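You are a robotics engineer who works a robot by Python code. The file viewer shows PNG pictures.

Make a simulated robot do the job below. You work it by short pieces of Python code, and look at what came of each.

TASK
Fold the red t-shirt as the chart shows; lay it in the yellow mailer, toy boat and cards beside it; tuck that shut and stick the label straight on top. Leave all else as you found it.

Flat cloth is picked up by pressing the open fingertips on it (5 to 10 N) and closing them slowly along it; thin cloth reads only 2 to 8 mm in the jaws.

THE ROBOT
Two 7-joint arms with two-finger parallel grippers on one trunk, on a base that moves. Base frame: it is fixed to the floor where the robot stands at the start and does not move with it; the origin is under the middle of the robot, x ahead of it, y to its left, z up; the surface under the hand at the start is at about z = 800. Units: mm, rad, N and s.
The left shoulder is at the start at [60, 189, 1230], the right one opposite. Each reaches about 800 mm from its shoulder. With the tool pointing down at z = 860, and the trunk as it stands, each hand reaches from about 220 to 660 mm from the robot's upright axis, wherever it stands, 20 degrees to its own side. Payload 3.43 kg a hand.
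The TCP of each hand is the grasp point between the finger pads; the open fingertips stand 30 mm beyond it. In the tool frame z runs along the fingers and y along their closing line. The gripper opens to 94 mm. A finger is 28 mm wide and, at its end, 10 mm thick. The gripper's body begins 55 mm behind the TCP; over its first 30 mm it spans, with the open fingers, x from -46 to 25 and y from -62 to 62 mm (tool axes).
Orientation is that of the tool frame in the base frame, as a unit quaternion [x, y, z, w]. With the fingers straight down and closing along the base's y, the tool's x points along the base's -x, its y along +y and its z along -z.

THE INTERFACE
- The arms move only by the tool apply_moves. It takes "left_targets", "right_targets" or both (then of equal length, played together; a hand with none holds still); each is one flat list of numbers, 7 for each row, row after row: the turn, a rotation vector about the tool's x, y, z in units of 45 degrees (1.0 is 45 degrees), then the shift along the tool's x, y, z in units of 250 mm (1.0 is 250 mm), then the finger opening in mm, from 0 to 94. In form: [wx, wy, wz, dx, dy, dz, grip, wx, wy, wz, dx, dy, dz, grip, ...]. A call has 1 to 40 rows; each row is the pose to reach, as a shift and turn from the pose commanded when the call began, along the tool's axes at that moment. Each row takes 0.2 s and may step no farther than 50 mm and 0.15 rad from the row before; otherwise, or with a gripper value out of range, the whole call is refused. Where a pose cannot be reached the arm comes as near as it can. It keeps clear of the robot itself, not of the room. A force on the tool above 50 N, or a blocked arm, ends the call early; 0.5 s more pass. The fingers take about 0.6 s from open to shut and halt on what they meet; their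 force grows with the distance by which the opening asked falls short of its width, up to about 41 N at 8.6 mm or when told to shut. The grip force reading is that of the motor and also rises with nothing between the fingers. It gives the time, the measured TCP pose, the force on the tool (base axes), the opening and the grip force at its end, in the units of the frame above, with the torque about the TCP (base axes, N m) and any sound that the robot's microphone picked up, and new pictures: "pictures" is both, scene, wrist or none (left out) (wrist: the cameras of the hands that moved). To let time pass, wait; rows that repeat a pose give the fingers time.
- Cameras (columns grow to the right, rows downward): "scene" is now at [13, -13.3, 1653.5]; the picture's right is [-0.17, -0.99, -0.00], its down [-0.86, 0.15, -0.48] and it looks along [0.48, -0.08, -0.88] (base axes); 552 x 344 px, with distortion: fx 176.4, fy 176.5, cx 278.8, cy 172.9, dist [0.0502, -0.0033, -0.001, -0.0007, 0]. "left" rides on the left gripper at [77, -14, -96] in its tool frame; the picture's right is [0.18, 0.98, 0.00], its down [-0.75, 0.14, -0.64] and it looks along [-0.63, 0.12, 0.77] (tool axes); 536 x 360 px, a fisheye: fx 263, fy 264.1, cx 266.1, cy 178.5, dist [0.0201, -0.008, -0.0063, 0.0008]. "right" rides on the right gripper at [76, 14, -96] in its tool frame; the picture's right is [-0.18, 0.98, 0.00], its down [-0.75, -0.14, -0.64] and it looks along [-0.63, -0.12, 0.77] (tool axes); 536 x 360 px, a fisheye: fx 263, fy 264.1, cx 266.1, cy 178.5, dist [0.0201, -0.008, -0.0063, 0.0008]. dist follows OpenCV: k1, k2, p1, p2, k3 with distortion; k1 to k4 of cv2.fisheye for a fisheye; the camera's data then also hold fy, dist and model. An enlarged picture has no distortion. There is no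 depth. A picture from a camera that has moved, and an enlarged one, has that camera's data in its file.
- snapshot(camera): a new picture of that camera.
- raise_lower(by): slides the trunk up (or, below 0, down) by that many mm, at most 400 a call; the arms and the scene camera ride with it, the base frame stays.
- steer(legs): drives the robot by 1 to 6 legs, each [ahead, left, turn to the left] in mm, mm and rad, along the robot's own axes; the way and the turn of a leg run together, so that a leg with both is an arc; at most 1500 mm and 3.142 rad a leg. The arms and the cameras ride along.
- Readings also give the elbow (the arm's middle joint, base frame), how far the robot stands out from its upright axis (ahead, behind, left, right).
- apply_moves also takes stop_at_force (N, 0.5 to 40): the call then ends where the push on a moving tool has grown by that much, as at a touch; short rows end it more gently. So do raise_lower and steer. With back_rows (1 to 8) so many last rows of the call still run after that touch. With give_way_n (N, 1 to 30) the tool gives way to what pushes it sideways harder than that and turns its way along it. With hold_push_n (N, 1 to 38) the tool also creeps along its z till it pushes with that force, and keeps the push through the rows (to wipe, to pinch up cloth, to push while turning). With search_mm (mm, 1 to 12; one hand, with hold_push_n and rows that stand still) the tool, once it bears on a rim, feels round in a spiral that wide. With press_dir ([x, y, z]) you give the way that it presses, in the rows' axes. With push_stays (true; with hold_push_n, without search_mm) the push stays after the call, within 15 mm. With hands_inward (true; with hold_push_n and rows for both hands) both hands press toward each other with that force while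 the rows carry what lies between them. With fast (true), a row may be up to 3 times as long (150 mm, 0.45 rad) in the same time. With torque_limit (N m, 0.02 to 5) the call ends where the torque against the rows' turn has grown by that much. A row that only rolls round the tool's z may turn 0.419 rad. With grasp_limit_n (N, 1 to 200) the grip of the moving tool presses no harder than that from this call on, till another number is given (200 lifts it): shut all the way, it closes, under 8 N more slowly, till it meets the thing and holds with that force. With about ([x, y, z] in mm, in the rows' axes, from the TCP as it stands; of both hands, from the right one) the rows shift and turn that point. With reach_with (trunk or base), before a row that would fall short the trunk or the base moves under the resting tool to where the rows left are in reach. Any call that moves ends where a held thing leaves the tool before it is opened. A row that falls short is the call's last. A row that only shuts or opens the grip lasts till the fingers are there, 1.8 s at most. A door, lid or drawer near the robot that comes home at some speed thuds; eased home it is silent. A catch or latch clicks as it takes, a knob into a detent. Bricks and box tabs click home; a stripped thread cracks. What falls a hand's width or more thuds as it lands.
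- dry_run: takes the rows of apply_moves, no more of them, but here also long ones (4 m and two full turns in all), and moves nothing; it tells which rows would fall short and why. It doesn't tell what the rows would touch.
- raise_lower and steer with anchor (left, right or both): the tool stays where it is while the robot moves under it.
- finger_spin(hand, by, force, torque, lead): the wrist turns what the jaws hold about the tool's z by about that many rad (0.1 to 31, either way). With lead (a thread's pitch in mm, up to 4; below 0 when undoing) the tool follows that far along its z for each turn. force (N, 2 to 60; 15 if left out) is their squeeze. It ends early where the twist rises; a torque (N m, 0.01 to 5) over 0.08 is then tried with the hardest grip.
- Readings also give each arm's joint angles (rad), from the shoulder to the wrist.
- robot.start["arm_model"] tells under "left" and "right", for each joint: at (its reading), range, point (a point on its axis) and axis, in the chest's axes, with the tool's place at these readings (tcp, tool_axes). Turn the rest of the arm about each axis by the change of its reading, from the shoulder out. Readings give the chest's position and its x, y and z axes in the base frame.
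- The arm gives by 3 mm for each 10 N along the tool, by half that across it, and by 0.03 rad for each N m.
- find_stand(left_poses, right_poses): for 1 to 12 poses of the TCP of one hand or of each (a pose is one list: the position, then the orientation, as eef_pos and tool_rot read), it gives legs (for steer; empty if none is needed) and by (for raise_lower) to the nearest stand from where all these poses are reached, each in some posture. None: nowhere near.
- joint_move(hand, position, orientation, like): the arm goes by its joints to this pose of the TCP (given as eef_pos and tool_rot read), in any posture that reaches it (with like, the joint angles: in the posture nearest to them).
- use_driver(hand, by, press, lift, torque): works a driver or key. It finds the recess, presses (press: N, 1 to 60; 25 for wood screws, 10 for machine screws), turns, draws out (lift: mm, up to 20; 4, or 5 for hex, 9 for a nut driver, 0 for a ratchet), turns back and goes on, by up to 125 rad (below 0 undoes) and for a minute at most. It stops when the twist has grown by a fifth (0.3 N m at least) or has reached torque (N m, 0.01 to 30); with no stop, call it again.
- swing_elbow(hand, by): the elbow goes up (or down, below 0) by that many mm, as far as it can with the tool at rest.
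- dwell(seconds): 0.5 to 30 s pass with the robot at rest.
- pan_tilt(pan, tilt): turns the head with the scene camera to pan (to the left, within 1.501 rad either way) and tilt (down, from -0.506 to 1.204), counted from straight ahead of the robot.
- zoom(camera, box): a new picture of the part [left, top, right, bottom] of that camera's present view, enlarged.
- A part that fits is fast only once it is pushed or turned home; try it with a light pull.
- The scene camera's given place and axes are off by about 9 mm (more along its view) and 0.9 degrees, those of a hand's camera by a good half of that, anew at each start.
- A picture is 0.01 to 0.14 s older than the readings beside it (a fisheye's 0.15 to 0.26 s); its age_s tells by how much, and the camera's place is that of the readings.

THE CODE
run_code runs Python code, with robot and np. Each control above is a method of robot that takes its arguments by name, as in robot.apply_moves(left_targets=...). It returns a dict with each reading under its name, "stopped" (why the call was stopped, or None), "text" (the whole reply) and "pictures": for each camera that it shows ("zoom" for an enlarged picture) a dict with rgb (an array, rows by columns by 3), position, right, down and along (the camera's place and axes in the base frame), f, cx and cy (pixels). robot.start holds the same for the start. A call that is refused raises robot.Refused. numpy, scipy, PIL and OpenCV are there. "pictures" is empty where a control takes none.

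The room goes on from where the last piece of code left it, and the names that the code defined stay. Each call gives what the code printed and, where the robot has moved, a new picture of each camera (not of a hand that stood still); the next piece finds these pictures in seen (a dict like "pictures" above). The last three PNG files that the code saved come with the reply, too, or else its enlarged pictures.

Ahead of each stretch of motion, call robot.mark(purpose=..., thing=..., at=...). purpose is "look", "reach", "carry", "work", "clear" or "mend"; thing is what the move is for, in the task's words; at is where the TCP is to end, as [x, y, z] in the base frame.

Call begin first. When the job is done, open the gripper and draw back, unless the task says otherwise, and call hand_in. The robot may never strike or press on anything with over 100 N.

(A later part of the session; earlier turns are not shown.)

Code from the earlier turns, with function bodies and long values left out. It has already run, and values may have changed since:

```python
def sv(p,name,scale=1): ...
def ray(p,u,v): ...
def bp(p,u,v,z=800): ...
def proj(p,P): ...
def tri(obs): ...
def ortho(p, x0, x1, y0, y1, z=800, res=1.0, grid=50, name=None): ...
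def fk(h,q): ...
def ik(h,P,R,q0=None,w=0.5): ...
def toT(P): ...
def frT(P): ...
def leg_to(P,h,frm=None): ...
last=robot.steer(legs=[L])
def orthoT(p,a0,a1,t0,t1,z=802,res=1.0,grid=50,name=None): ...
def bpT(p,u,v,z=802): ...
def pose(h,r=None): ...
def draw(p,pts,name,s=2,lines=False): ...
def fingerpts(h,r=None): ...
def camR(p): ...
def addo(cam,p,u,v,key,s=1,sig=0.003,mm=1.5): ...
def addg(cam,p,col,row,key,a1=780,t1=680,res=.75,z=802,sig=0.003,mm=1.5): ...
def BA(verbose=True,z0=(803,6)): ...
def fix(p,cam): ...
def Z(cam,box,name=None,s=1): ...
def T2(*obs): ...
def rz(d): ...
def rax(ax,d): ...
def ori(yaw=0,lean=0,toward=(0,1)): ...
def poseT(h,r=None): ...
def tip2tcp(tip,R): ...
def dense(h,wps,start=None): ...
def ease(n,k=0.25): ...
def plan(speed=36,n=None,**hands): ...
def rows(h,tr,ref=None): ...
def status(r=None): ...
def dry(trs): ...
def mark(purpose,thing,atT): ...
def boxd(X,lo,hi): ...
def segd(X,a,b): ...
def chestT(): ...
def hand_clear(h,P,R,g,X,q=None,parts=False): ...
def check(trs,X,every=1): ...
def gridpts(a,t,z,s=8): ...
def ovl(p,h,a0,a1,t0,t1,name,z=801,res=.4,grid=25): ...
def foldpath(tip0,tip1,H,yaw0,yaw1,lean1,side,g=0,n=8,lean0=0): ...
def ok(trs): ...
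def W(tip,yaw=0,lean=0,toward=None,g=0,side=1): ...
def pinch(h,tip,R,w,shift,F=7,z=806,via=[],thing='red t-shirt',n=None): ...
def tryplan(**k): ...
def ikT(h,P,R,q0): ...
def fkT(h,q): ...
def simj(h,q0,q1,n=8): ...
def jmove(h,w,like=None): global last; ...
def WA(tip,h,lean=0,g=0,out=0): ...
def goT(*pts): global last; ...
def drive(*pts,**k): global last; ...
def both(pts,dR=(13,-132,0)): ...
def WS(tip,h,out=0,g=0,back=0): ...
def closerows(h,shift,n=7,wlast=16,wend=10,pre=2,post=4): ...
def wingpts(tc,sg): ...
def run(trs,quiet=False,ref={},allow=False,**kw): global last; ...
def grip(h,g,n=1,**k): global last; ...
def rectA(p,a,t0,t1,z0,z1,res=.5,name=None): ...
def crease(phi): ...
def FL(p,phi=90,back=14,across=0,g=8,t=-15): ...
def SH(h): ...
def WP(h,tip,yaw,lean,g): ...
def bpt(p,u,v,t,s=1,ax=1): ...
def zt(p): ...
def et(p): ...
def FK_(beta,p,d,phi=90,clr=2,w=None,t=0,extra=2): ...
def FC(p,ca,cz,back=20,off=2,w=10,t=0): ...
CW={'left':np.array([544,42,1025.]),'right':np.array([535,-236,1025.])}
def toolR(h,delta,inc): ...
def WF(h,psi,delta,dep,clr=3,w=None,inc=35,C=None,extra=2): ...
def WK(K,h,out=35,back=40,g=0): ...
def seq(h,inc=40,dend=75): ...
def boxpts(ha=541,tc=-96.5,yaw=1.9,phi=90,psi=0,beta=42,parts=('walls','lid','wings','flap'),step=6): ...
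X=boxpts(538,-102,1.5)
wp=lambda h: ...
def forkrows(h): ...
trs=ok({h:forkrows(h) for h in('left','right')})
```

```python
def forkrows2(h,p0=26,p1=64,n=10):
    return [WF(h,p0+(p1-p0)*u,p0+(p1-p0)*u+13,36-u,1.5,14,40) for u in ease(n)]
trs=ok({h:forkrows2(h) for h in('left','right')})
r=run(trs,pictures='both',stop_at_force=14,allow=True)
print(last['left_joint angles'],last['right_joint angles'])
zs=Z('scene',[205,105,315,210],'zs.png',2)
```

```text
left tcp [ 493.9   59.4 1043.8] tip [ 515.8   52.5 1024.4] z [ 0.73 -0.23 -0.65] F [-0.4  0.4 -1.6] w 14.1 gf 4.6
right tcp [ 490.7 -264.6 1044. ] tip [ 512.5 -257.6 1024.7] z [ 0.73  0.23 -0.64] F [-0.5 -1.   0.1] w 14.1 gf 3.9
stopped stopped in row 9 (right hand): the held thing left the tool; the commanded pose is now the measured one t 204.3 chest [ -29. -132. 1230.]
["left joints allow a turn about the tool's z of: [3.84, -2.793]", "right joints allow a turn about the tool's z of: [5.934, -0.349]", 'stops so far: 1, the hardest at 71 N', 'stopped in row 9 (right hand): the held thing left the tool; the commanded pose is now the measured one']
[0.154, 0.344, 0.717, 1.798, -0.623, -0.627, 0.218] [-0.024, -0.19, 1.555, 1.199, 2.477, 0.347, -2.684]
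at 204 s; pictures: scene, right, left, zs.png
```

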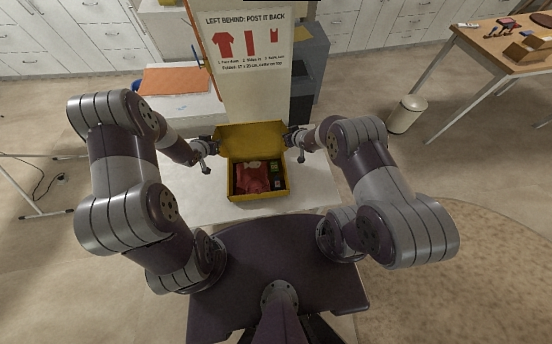

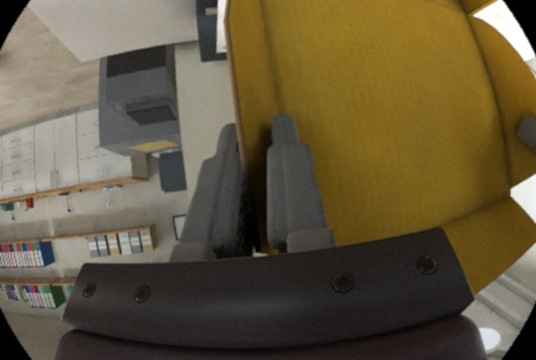

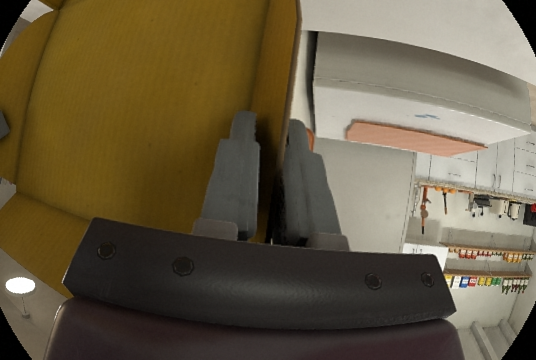

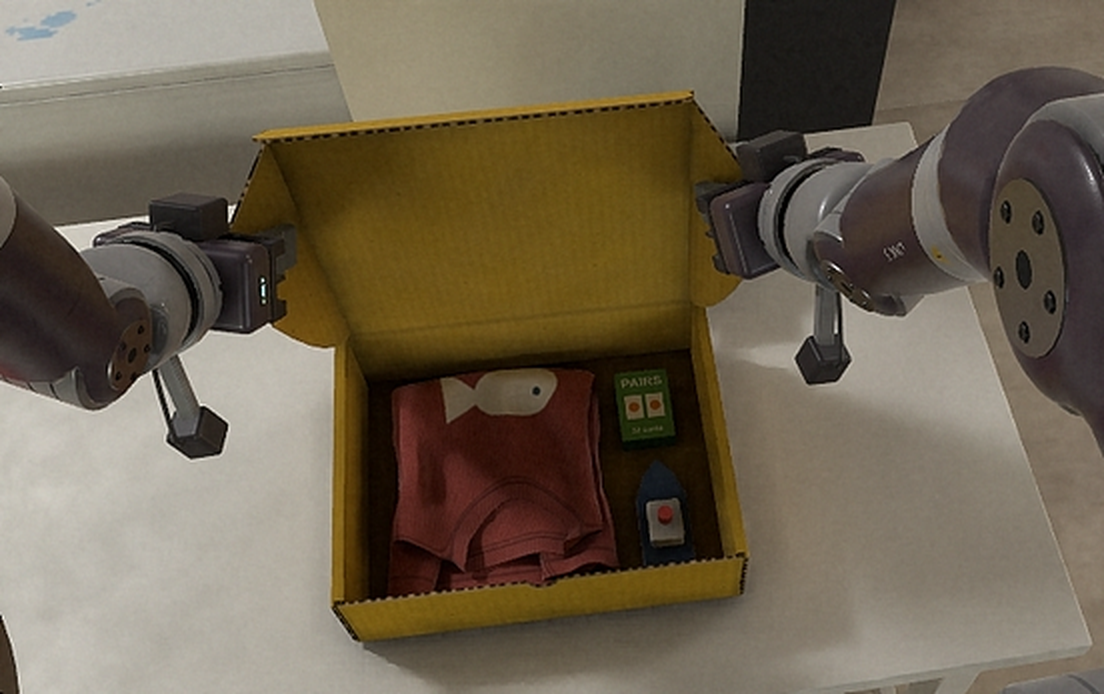

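```python
CW['left']=np.array([541.,37,1025]); CW['right']=np.array([539.,-241,1025])
def exitw(h):
    s=1 if h=='left' else -1; C=CW[h]
    return [WF(h,46,71,31,6,38,40),WF(h,42,66,-20,10,38,40),WK([C[0]-55,C[1]+s*66,1046],h,26,45,14),WK([C[0]-29,C[1]+s*69,1056],h,35,40,0)]
trs=ok(plan(speed=24,left=exitw('left'),right=exitw('right')))
print([round(x[2]) for x in trs['left']])
for ps in(55,42,15):
    print(ps); check(trs,boxpts(541,-102,1,psi=ps,step=4),1)
```

```text
[29, 38, 38, 37, 32, 26, 21, 16, 11, 5, 2, 0]
55
left [(6, 'f1b'), (11, 'f2'), (18, 'f2'), (17, 'f2'), (13, 'f2'), (16, 'f2'), (22, 'f2'), (28, 'f2'), (30, 'f2'), (31, 'f2'), (31, 'f2'), (31, 'f2')] q [ 0.49  0.66  0.32  1.7  -1.72 -0.87  1.21]
right [(7, 'f1'), (9, 'f1'), (14, 'f1'), (12, 'f1'), (10, 'f1'), (14, 'f1'), (23, 'f1'), (29, 'f1'), (31, 'f1'), (32, 'f1'), (33, 'f1'), (33, 'f1')] q [ 0.37  0.27  0.96  1.37  1.46  0.82 -1.82]
42
left [(0, 'f1'), (4, 'f1b'), (5, 'f1'), (17, 'f1'), (23, 'f2'), (21, 'f2'), (22, 'f2'), (23, 'f2'), (22, 'f2'), (20, 'f2'), (20, 'f2'), (21, 'f2')] q [ 0.49  0.66  0.32  1.7  -1.72 -0.87  1.21]
right [(0, 'f2'), (6, 'f2b'), (8, 'f2'), (16, 'f2'), (18, 'f1'), (17, 'f1'), (19, 'f1'), (22, 'f1'), (22, 'f1'), (21, 'f1'), (22, 'f1'), (22, 'f1')] q [ 0.37  0.27  0.96  1.37  1.46  0.82 -1.82]
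15
left [(0, 'f1'), (0, 'f1'), (19, 'f1'), (33, 'f1'), (37, 'f1'), (40, 'f1'), (43, 'f1'), (42, 'f2'), (38, 'f2'), (29, 'f2'), (21, 'f2'), (17, 'f2')] q [ 0.49  0.66  0.32  1.7  -1.72 -0.87  1.21]
right [(0, 'f2'), (0, 'f2'), (14, 'f2'), (28, 'f2'), (32, 'f2'), (36, 'f2'), (39, 'f1'), (37, 'f1'), (34, 'f1'), (24, 'f1'), (17, 'f1'), (13, 'f1')] q [ 0.37  0.27  0.96  1.37  1.46  0.82 -1.82]
at 204 s; pictures: scene
```

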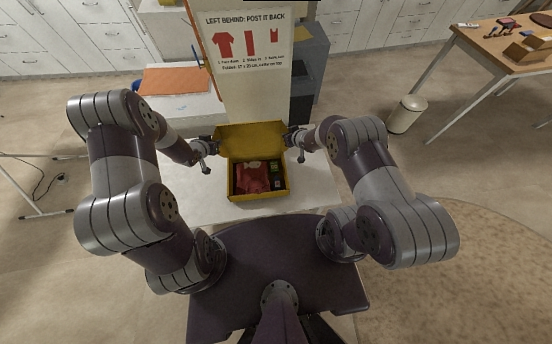

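```python
trs=ok(plan(n=3,left=[WF('left',44,71,28,10,42,40)],right=[WF('right',44,71,28,10,42,40)]))
mark('clear',"mailer's side wings",trs['left'][-1][0])
r=run(trs,pictures='both',allow=True)
zs=Z('scene',[205,105,315,210],'zs.png',2)
```

```text
left tcp [ 498.5   70.5 1044. ] tip [ 520.3   63.  1024.8] z [ 0.73 -0.25 -0.64] F [ 0.2  0.7 -0.7] w 41.8 gf 0.8
right tcp [ 496.  -273.9 1044.6] tip [ 517.8 -266.6 1025.4] z [ 0.73  0.24 -0.64] F [-0.6 -0.7 -0.4] w 41.8 gf 0.2
stopped None t 205.8 chest [ -28. -132. 1230.]
["left joints allow a turn about the tool's z of: [3.84, -2.793]", "right joints allow a turn about the tool's z of: [5.934, -0.524]", 'stops so far: 1, the hardest at 71 N']
at 206 s; pictures: scene, right, left, zs.png
```

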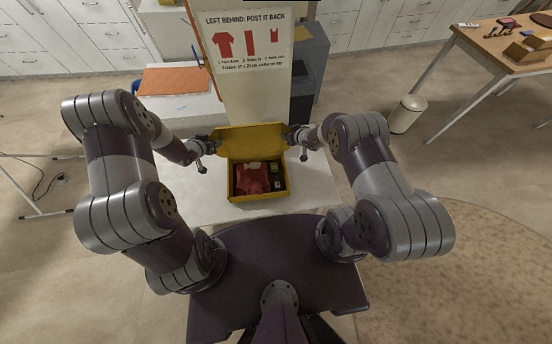

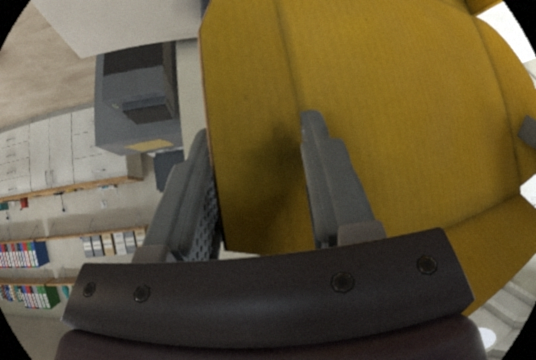

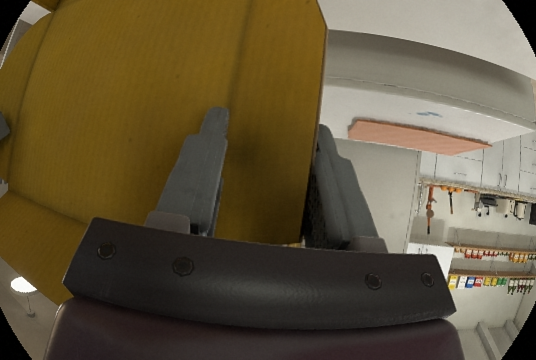

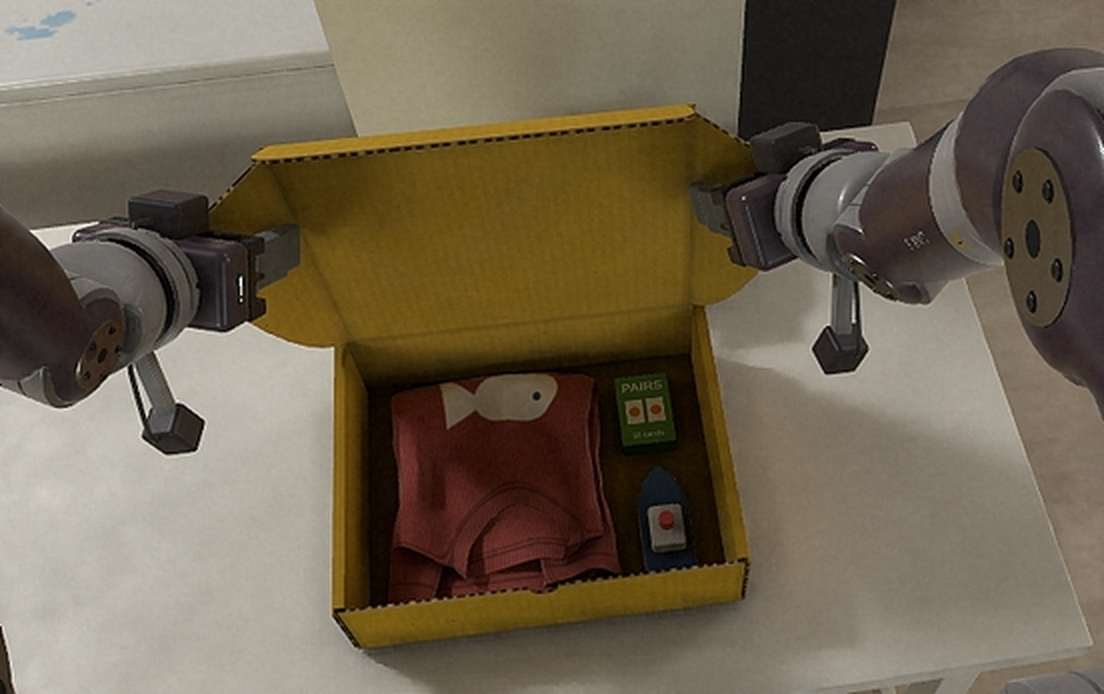

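```python
CW['left']=np.array([535.,37,1025]); CW['right']=np.array([536.,-241,1025])
def exitw(h):
    s=1 if h=='left' else -1; C=CW[h]
    return [WF(h,27,68,12,4,42,40),WF(h,24,62,-22,6,36,40),WK([C[0]-42,C[1]+s*72,1048],h,28,44,12),WK([C[0]-17,C[1]+s*72,1056],h,35,40,0)]
trs=ok(plan(speed=24,left=exitw('left'),right=exitw('right')))
print([round(x[2]) for x in trs['left']])
for ps in(30,18):
    print(ps); check(trs,boxpts(534,-102,1,psi=ps,step=4),1)
```

```text
[42, 41, 38, 33, 29, 25, 20, 16, 11, 6, 2, 0]
30
left [(0, 'f1b'), (5, 'f1b'), (9, 'f1'), (18, 'f1'), (19, 'f2'), (19, 'f2'), (19, 'f2'), (20, 'f2'), (20, 'f2'), (17, 'f2'), (17, 'f2'), (16, 'f2')] q [ 0.49  0.67  0.31  1.67 -1.73 -0.87  1.23]
right [(3, 'f2b'), (9, 'f2'), (12, 'f2'), (17, 'f1'), (11, 'f1'), (12, 'f1'), (13, 'f1'), (16, 'f1'), (18, 'f1'), (18, 'f1'), (18, 'f1'), (17, 'f1')] q [ 0.37  0.31  0.93  1.34  1.45  0.82 -1.8 ]
18
left [(0, 'f1'), (0, 'f1'), (14, 'f1'), (21, 'f1'), (27, 'f1'), (29, 'f2'), (29, 'f2'), (28, 'f2'), (27, 'f2'), (19, 'f2'), (12, 'f2'), (11, 'f2')] q [ 0.49  0.67  0.31  1.67 -1.73 -0.87  1.23]
right [(0, 'f2'), (0, 'f2'), (6, 'f2'), (16, 'f2'), (22, 'f2'), (21, 'f1'), (22, 'f1'), (21, 'f1'), (20, 'f1'), (14, 'f1'), (12, 'f1'), (12, 'f1')] q [ 0.37  0.31  0.93  1.34  1.45  0.82 -1.8 ]
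at 206 s; pictures: scene
```

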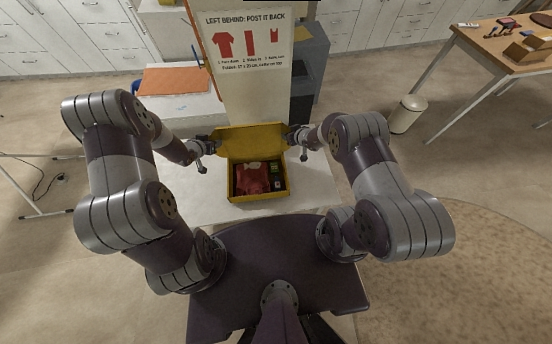

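```python
mark('reach',"mailer's side wings, from outside",trs['left'][-1][0])
r=run(trs,pictures='both',allow=True)
print(last['left_joint angles'],last['right_joint angles'])
zl=Z('left',[100,0,420,320],'zl.png',2); zr=Z('right',[110,0,430,320],'zr.png',2); zs=Z('scene',[195,110,305,180],'zs.png',2)
```

```text
left tcp [ 494.5  133.2 1061.8] tip [ 510.3  116.  1043. ] z [ 0.53 -0.57 -0.63] F [-0.  -0.1 -0.2] w 0.0 gf 28.5
right tcp [ 497.  -338.6 1061.9] tip [ 512.6 -321.3 1043. ] z [ 0.52  0.58 -0.63] F [-0.7  0.1  0.1] w 0.0 gf 0.1
stopped None t 208.7 chest [ -28. -132. 1232.]
["left joints allow a turn about the tool's z of: [4.712, -1.745]", "right joints allow a turn about the tool's z of: [5.061, -1.571]", 'stops so far: 1, the hardest at 71 N']
[0.494, 0.66, 0.333, 1.667, -1.733, -0.873, 1.227] [0.368, 0.314, 0.922, 1.347, 1.44, 0.82, -1.799]
at 209 s; pictures: scene, right, left, zl.png, zr.png, zs.png
```

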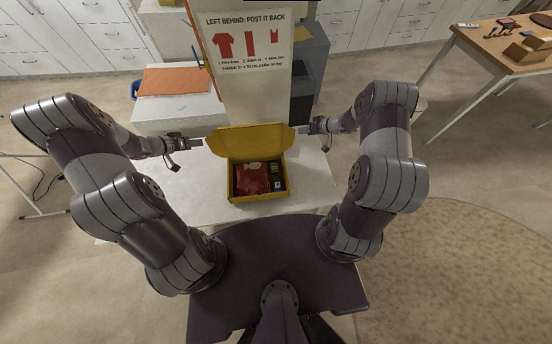

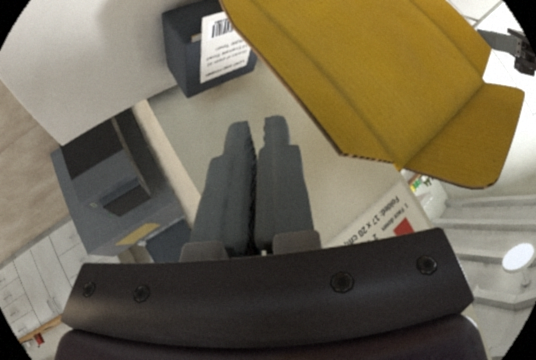

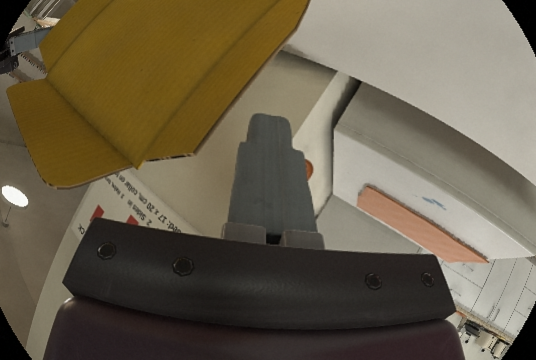

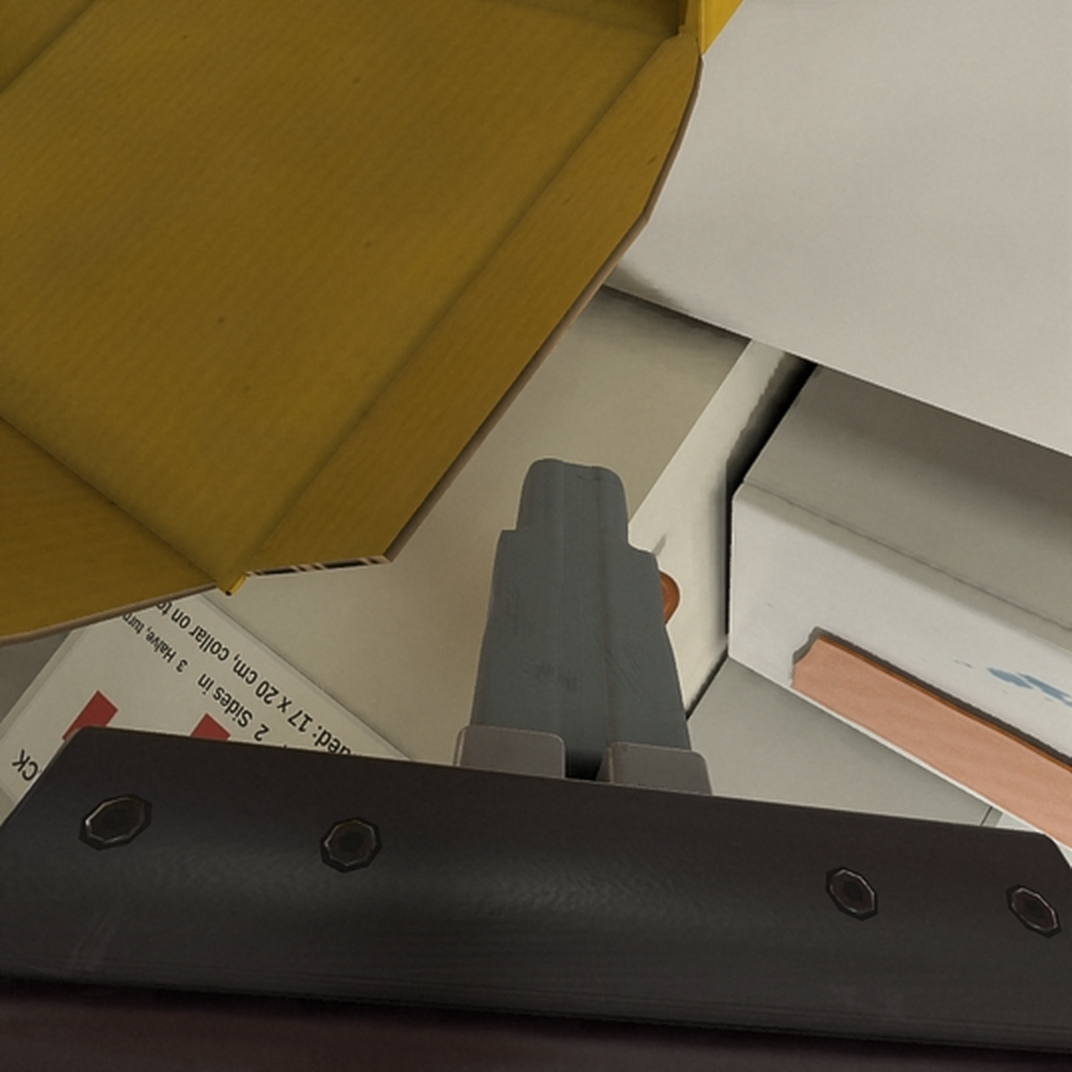

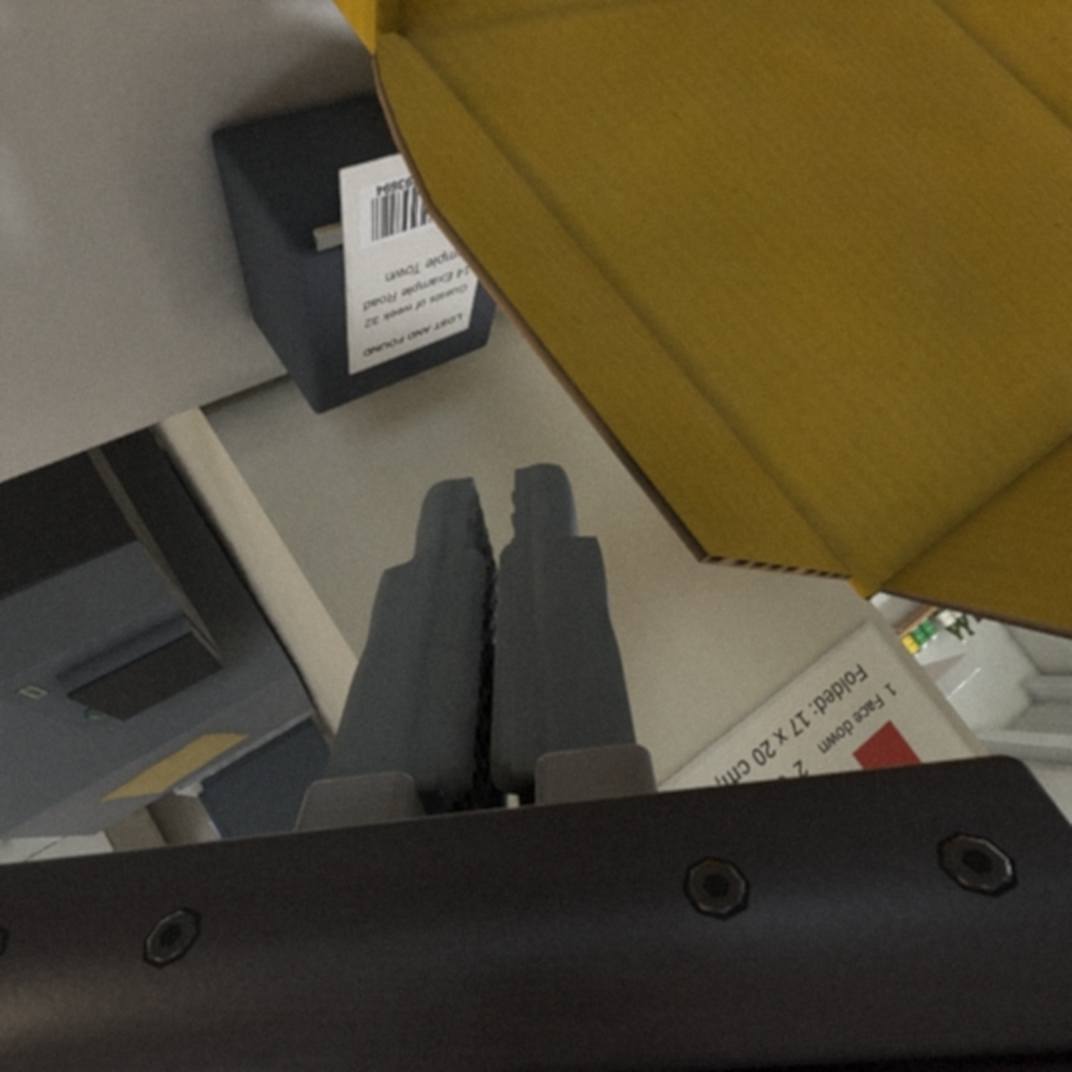

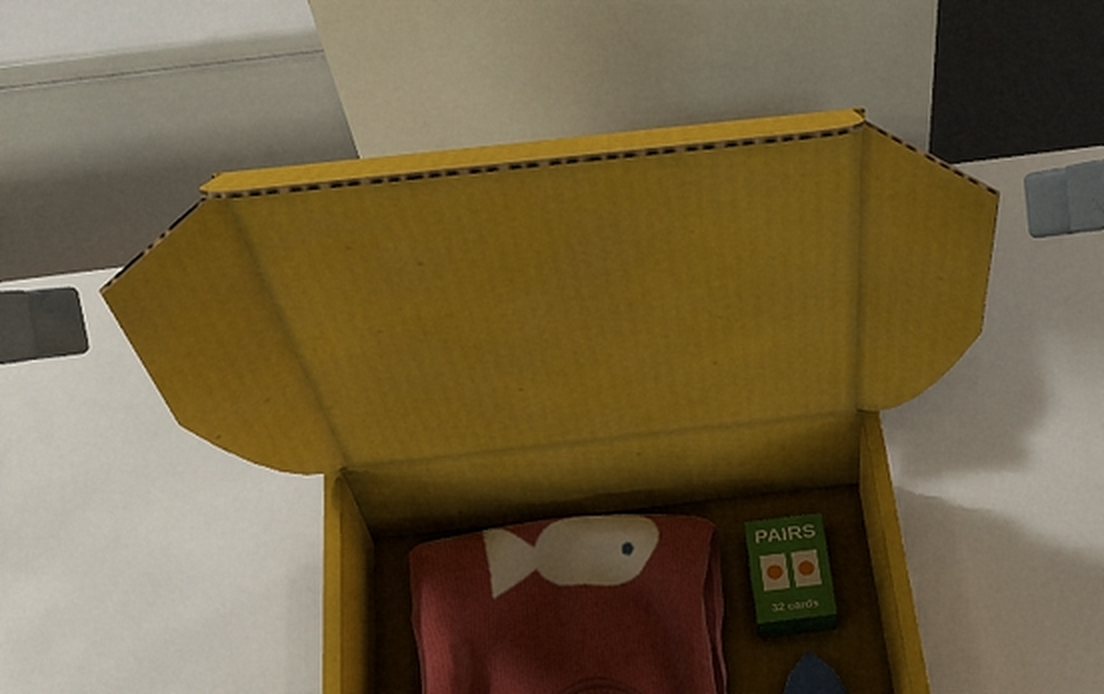

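```python
print('L tip',T2((zl,388,558,2),(zs,103,291,2)))
print('L knee',T2((zl,644,218,2),(zs,180,424,2)))
print('L root',T2((zl,244,573,2),(zs,215,190,2)))
print('L top',T2((zl,229,593,2),(zs,214,175,2)))
print('R tip',T2((zr,705,559,2),(zs,998,194,2)))
print('R knee',T2((zr,436,216,2),(zs,982,331,2)))
print('R top',T2((zr,866,597,2),(zs,863,109,2)))
print('hinge',bpt(zs,341,470,868,2,2),bpt(zs,861,412,868,2,2))
print('outer back',bpt(zs,325,474,870,2,2),bpt(zs,878,411,870,2,2))
zs2=Z('scene',[215,150,305,210],'zs.png',2)
print(last['right_grip_width'])
```

```text
L tip (array([ 498.,   92., 1070.]), [1.5, 1.5])
L knee (array([501.,  92., 971.]), [2.4, 2.4])
L root (array([ 524.,   39., 1094.]), [1.1, 1.1])
L top (array([ 526.,   37., 1101.]), [1.2, 1.2])
R tip (array([ 496., -294., 1070.]), [2.7, 2.7])
R knee (array([ 501., -295.,  968.]), [3.5, 3.5])
R top (array([ 524., -238., 1100.]), [1.8, 1.8])
hinge [532.7  39.8 868. ] [ 528.5 -240.3  868. ]
outer back [530.   47.8 870. ] [ 526.4 -249.2  870. ]
0.0
at 209 s; pictures: zs.png
```

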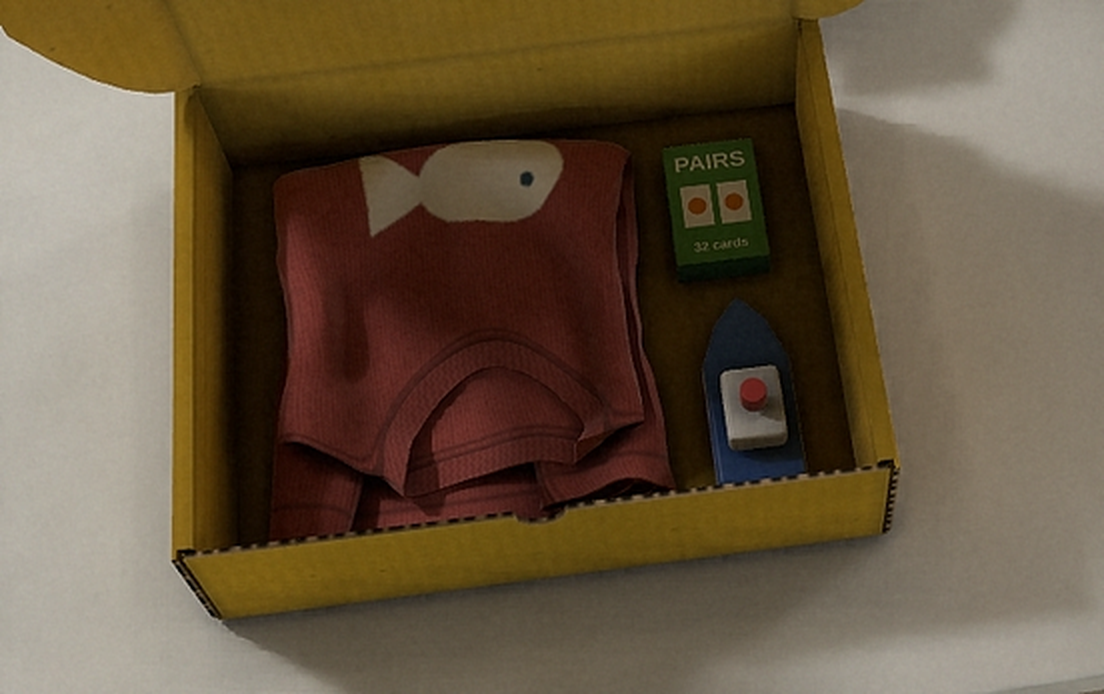

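```python
def Kof(h):
    P,R=poseT(h); s=1 if h=='left' else -1; g=last[h+'_grip_width']
    ys=-np.sign(R[1,1])*s; xs=np.sign(R[0,0])
    return [(P+R@np.array([14*xs*k,ys*(g/2+10),30])).round(1) for k in(1,-1)]
print('L',Kof('left'),bpt(zs,79,287,1056,2,2),bpt(zs,89,352,1038,2,2))
print('R',Kof('right'),bpt(zs,1023,174,1056,2,2),bpt(zs,1029,238,1038,2,2))
print('wing tips by scene',bpt(zs,103,291,1070,2,2),bpt(zs,998,194,1070,2,2))
print('front',bpt(zs2,175,553,868,2,2),bpt(zs2,898,463,868,2,2),'notch',bpt(zs2,515,514,868,2,2),bpt(zs2,565,508,868,2,2))
```

```text
L [array([ 517.4,  107.8, 1056.3]), array([ 495.9,  107.8, 1038.4])] [ 512.5  106.7 1056. ] [ 491.4  108.  1038. ]
R [array([ 519.6, -313.1, 1056.3]), array([ 498.1, -313.3, 1038.4])] [ 515.1 -308.8 1056. ] [ 493.3 -308.9 1038. ]
wing tips by scene [ 496.4   90.9 1070. ] [ 493.  -291.7 1070. ]
front [306.2  51.9 868. ] [ 300.9 -246.3  868. ] notch [302.3 -86.4 868. ] [ 301.8 -107.   868. ]
at 209 s; pictures: none, as the robot has not moved
```

```python
CK={'left':np.array([528.5,37.5]),'right':np.array([526.,-241.5])}
def sq(h):
    s=1 if h=='left' else -1; C=CK[h]
    return [WK([C[0]+da,C[1]+s*dt,1056],h,35,40,0) for da,dt in[(-17.5,59),(-32,45.5),(-44,27.5),(-47,12.5),(-47.5,-2.5)]]
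trs=ok(plan(speed=9,left=sq('left'),right=sq('right')))
print(len(trs['left']))
check(trs,boxpts(528,-100.5,1,parts=('walls','lid','flap')),3)
mark('work',"mailer's side wings",trs['left'][-1][0])
r=run(trs,pictures='both',allow=True)
zs=Z('scene',[205,105,315,210],'zs.png',2)
```

```text
13
left [(62, 'f2'), (57, 'f2'), (52, 'f2'), (45, 'body')] q [ 0.36  0.49  0.47  1.86 -1.47 -0.81  1.02]
right [(64, 'f1'), (56, 'f1'), (51, 'f1'), (44, 'f2')] q [ 0.21  0.09  1.09  1.51  1.7   0.74 -1.96]
left tcp [ 458.1   61.1 1061.4] tip [ 473.9   43.9 1042.6] z [ 0.53 -0.57 -0.63] F [-0.7  2.3  1.3] w 0.0 gf 28.6
right tcp [ 455.2 -265.2 1061.3] tip [ 471.1 -247.9 1042.6] z [ 0.53  0.58 -0.62] F [-1.  -2.6  2.4] w 0.0 gf 0.8
stopped None t 211.7 chest [ -29. -132. 1232.]
["left joints allow a turn about the tool's z of: [4.538, -1.92]", "right joints allow a turn about the tool's z of: [5.236, -1.396]", 'stops so far: 1, the hardest at 71 N']
at 212 s; pictures: scene, right, left, zs.png
```

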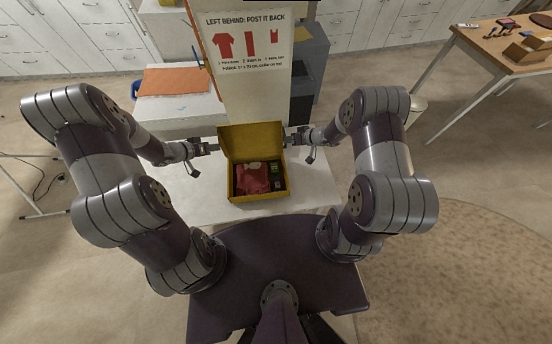

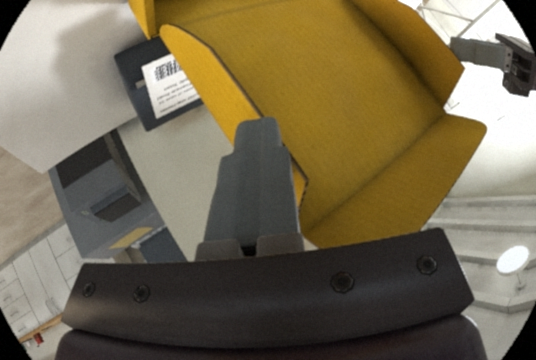

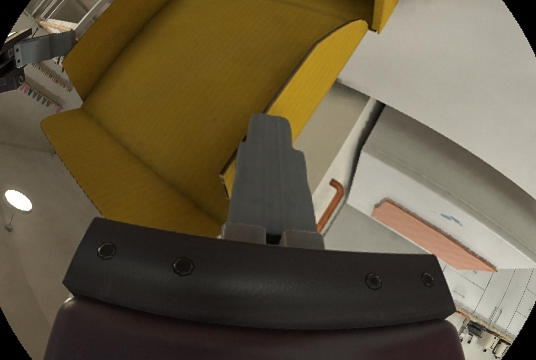

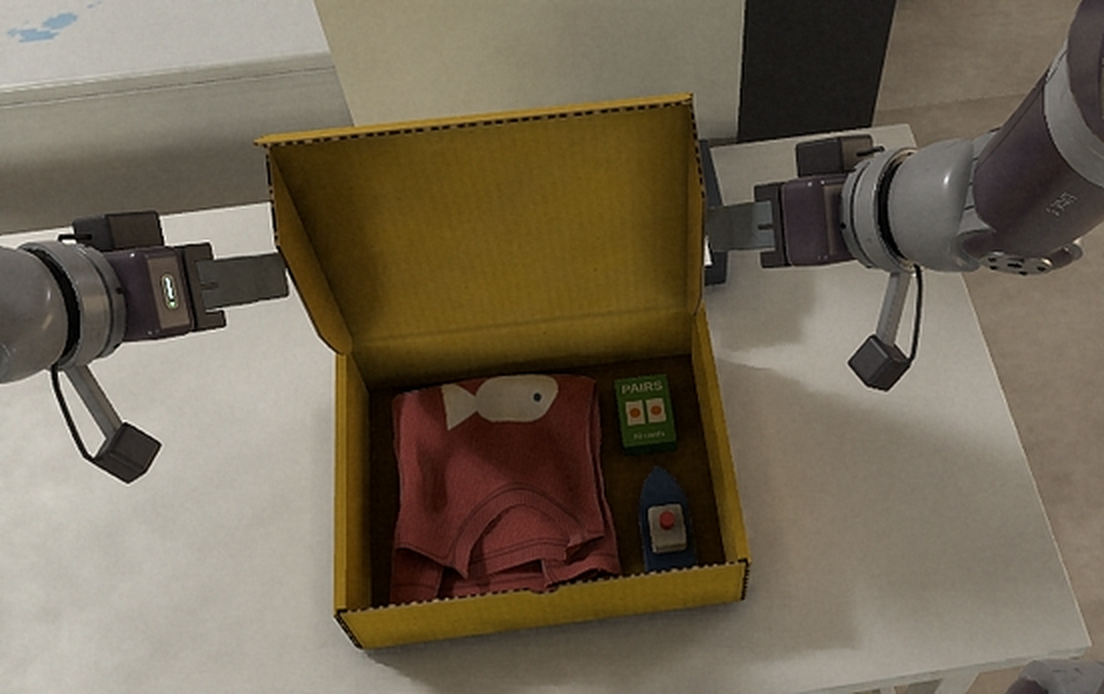

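```python
zl=Z('left',[140,0,400,260],'zl.png',2); zr=Z('right',[130,0,390,260],'zr.png',2); zs=Z('scene',[205,110,300,175],'zs.png',2)
```

```text
at 212 s; pictures: zl.png, zr.png, zs.png
```

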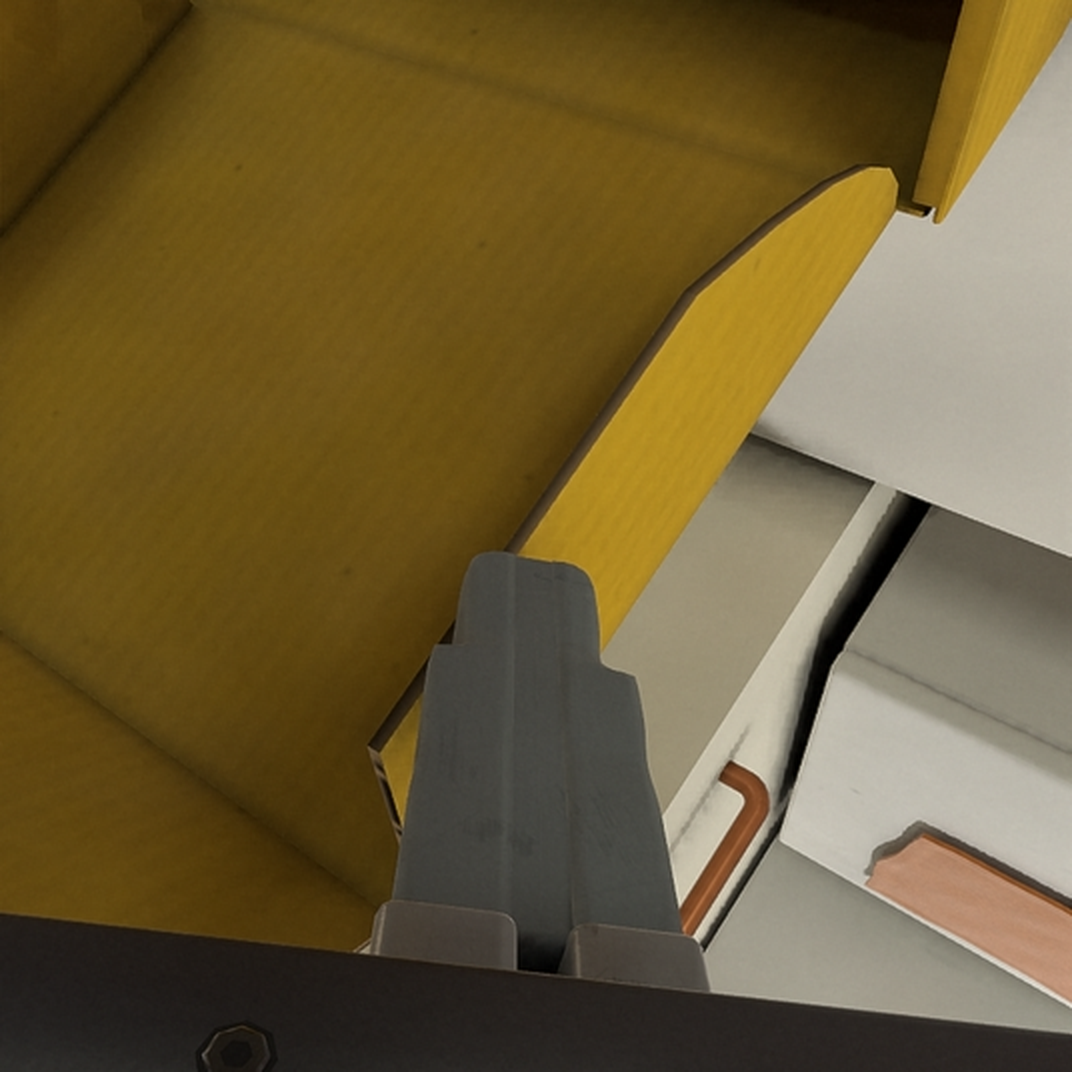

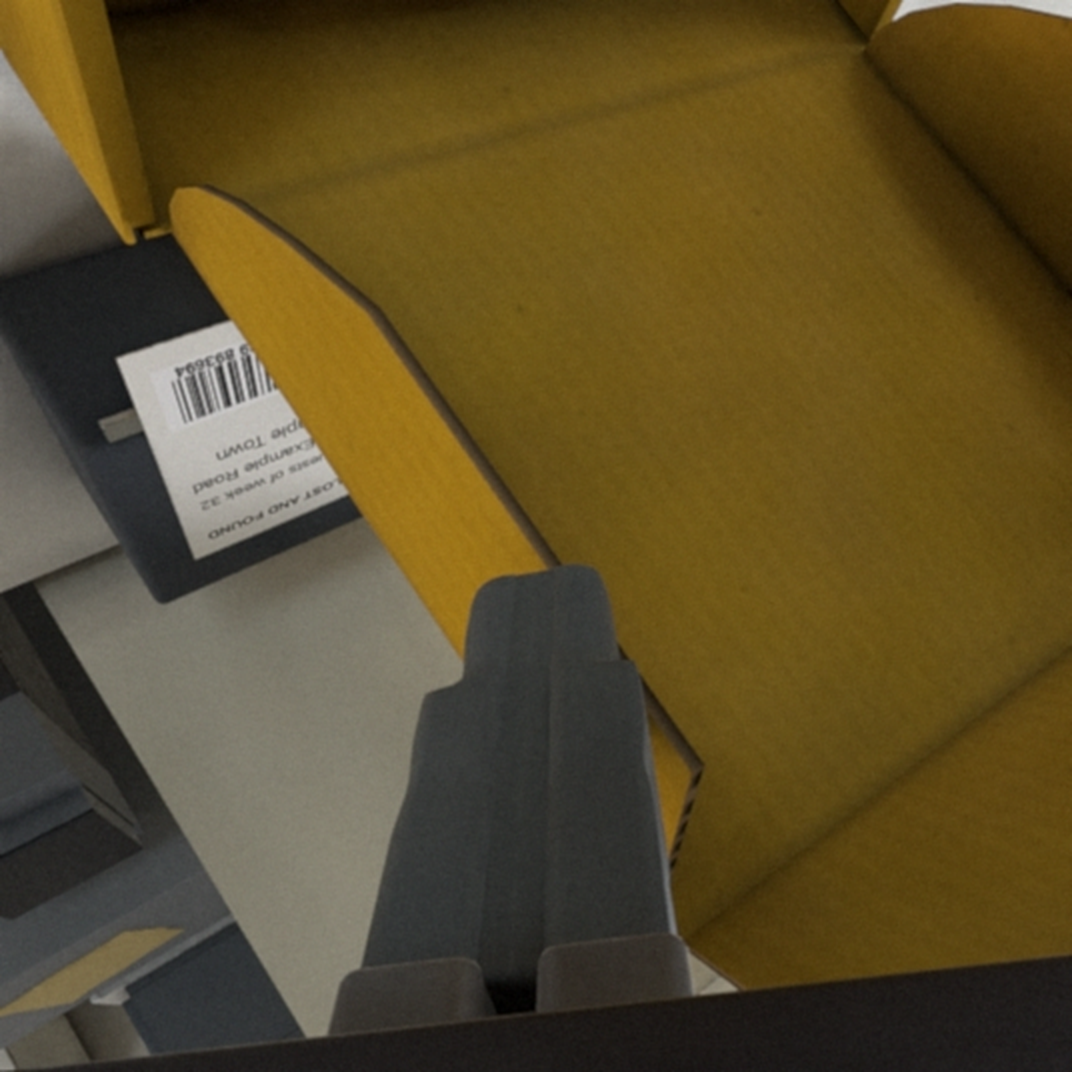

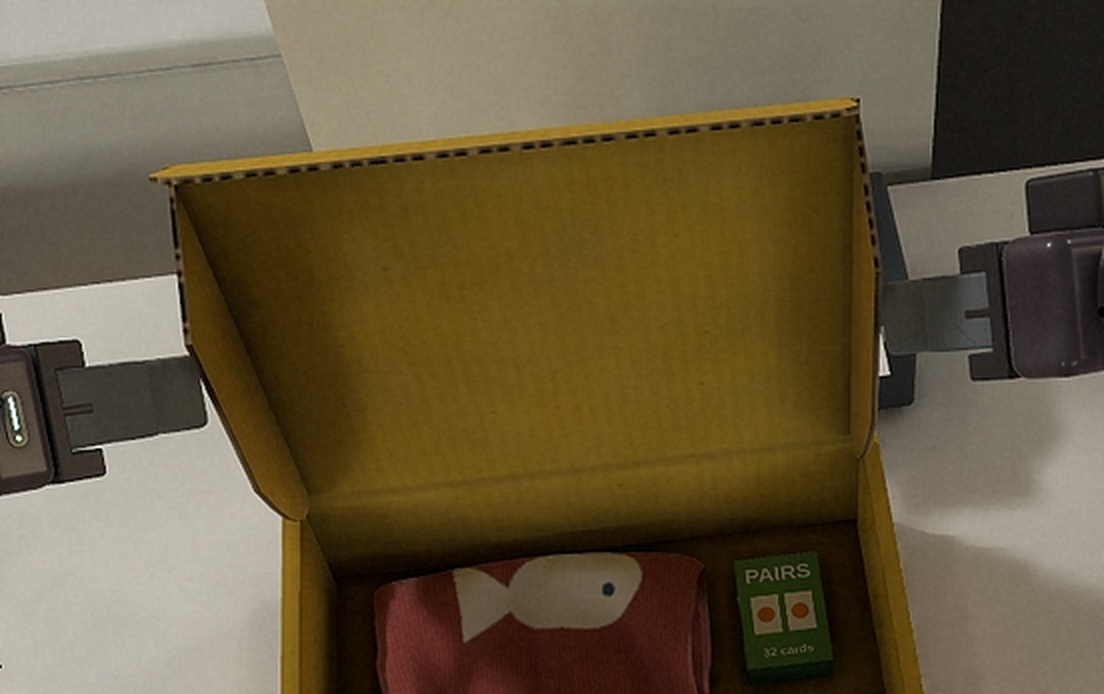

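```python
print('L tip',T2((zl,376,749,2),(zs,187,346,2)))
print('L knee',T2((zl,692,294,2),(zs,252,487,2)))
print('R tip',T2((zr,699,767,2),(zs,877,268,2)))
print('R knee',T2((zr,375,309,2),(zs,873,420,2)))
print('tips by scene',bpt(zs,187,346,1071,2,2),bpt(zs,877,268,1071,2,2))
print('tops by scene',bpt(zs,170,166,1101,2,2),bpt(zs,858,100,1101,2,2))
print('K',Kof('left'),Kof('right'))
print('front finger corner by scene',bpt(zs,207,426,1038,2,2),bpt(zs,884,353,1038,2,2))
print('hinge',bpt(zs,305,498,868,2,2),bpt(zs,852,437,868,2,2))
for nm,p,pts in[('L',zl,[(376,749,1071),(692,294,970),(915,205,870),(938,221,870)]),('R',zr,[(699,767,1071),(375,309,970),(153,226,870),(128,243,870)])]:
    print(nm,[bpt(p,u,v,z,2,2) for u,v,z in pts])
```

```text
L tip (array([ 472.,   36., 1071.]), [0.6, 0.6])
L knee (array([471.,  36., 974.]), [0.1, 0.1])
R tip (array([ 471., -236., 1071.]), [1.6, 1.6])
R knee (array([ 472., -237.,  969.]), [2.3, 2.3])
tips by scene [ 470.9   35.  1071. ] [ 469.5 -235.1 1071. ]
tops by scene [ 535.6   33.4 1101. ] [ 530.3 -236.7 1101. ]
K [array([ 481. ,   35.8, 1056. ]), array([ 459.5,   35.7, 1038. ])] [array([ 478.1, -239.8, 1056.1]), array([ 456.7, -239.6, 1038. ])]
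front finger corner by scene [ 457.    36.7 1038. ] [ 452.7 -236.  1038. ]
hinge [537.2  36.9 868. ] [ 533.1 -237.7  868. ]
L [array([ 474.9,   34.4, 1071. ]), array([475.9,  33.3, 970. ]), array([538.5,  38.1, 870. ]), array([541.2,  45.1, 870. ])]
R [array([ 487.5, -229.2, 1071. ]), array([ 474.3, -237.6,  970. ]), array([ 538.3, -244.6,  870. ]), array([ 541.3, -252.1,  870. ])]
at 212 s; pictures: none, as the robot has not moved
```

```python
HH={'left':np.array([538.5,867.]),'right':np.array([537.,867.])}
KT={'left':35.0,'right':-239.0}
K0={h:Kof(h)[0] for h in HH}
def arcK(h,phi,r,bk,dh=0,dt=0):
    v=np.array([HH[h][0]-K0[h][0],K0[h][2]-HH[h][1]]); an=np.arctan2(v[1],v[0])-np.radians(90-phi)
    return WK([HH[h][0]+dh-r*np.cos(an),KT[h]+dt,HH[h][1]+r*np.sin(an)],h,35,bk,0)
def part1(h):
    tr=[arcK(h,90.3,r,40) for r in(194,188,182,179)]
    tr+=[arcK(h,90-32*u,178.5-u,40-6*u,0,1.3*u) for u in ease(9)]
    return tr
trs=ok({h:part1(h) for h in HH})
print([(x[0]+30*x[1][:,2]).round(0) for x in trs['left']])
check(trs,boxpts(535,-100.5,1,parts=('walls',)),4)
mark('work',"mailer's lid",trs['left'][-1][0])
r=run(trs,pictures='both',allow=True)
zs=Z('scene',[205,125,305,210],'zs.png',2)
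```

```text
[array([ 476.,   43., 1040.]), array([ 478.,   43., 1034.]), array([ 479.,   43., 1028.]), array([ 480.,   43., 1025.]), array([ 475.,   43., 1023.]), array([ 464.,   43., 1019.]), array([ 452.,   44., 1013.]), array([ 440.,   44., 1007.]), array([ 428.,   44., 1000.]), array([418.,  44., 991.]), array([407.,  44., 983.]), array([400.,  44., 975.]), array([396.,  44., 971.])]
left [(142, 'f1'), (124, 'f1'), (92, 'f1')] q [ 0.43  0.53  0.63  1.93 -1.38 -0.81  0.77]
right [(142, 'f2'), (124, 'f2'), (92, 'f2')] q [ 0.24  0.07  1.29  1.56  1.81  0.75 -2.15]
left tcp [382.5  62.6 991.6] tip [396.2  45.3 971.3] z [ 0.46 -0.58 -0.68] F [0.4 2.1 0.1] w 0.0 gf 28.5
right tcp [ 380.6 -262.4  990.3] tip [ 394.5 -245.3  970. ] z [ 0.46  0.57 -0.68] F [ 0.1 -1.8  1.9] w 0.0 gf 0.5
stopped None t 214.6 chest [ -29. -132. 1234.]
["left joints allow a turn about the tool's z of: [4.189, -2.269]", "right joints allow a turn about the tool's z of: [5.585, -1.047]", 'stops so far: 1, the hardest at 71 N']
at 215 s; pictures: scene, right, left, zs.png
```

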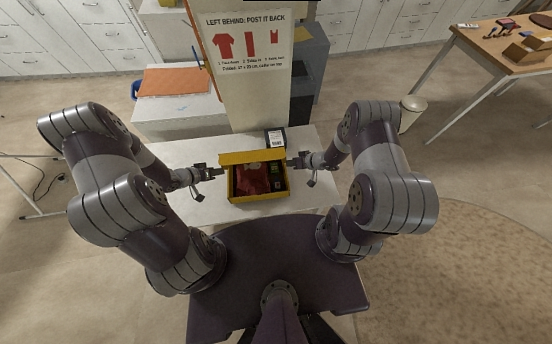

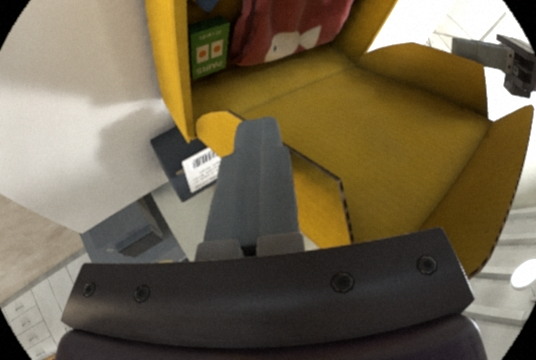

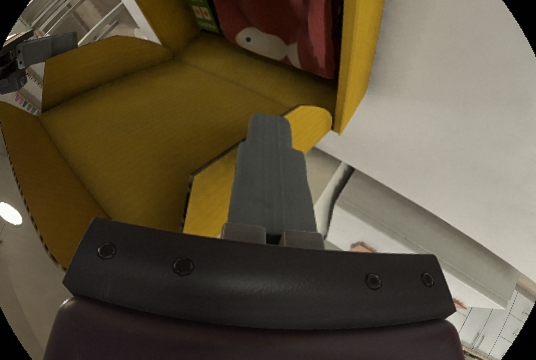

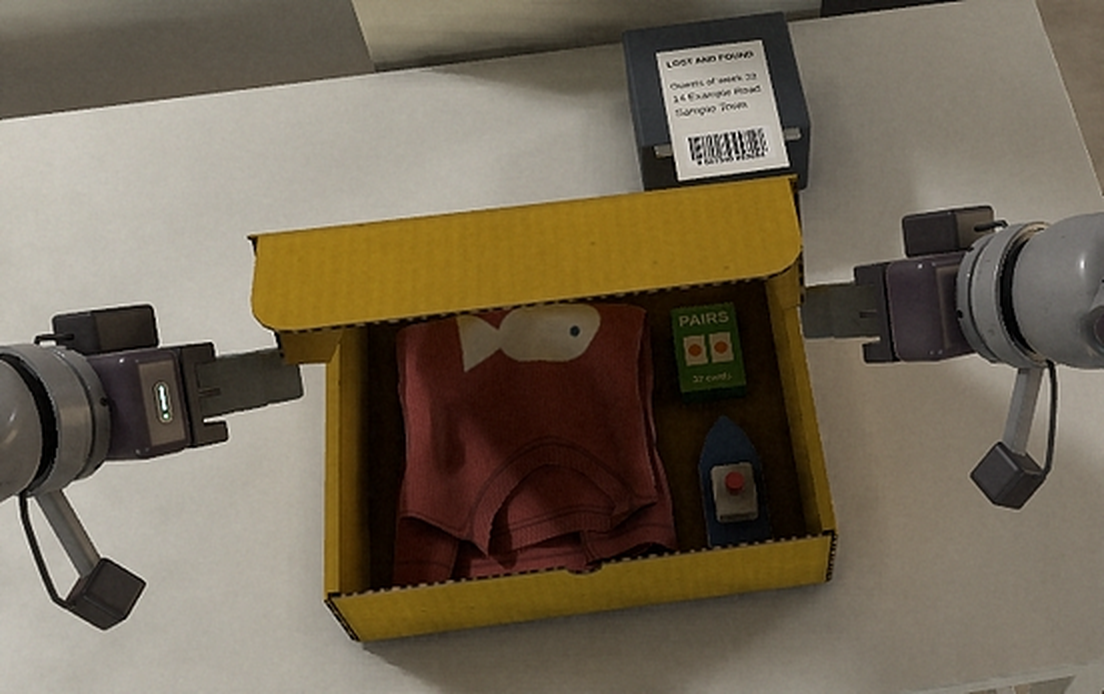

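```python
zs58=zs
zl=Z('left',[120,20,400,300],'zl.png',2); zr=Z('right',[130,20,410,300],'zr.png',2)
zlab=Z('scene',[258,122,292,154],'zlab.png',2)
print('front',bpt(zs,327,596,868,2,2),bpt(zs,836,533,868,2,2))
print(Kof('left'),Kof('right'))
```

```text
front [305.1  51.5 868. ] [ 299.6 -245.7  868. ]
[array([404.5,  37. , 983.9]), array([381.4,  37.2, 968.1])] [array([ 402.8, -237.1,  982.6]), array([ 379.7, -237. ,  966.9])]
at 215 s; pictures: zl.png, zr.png, zlab.png
```

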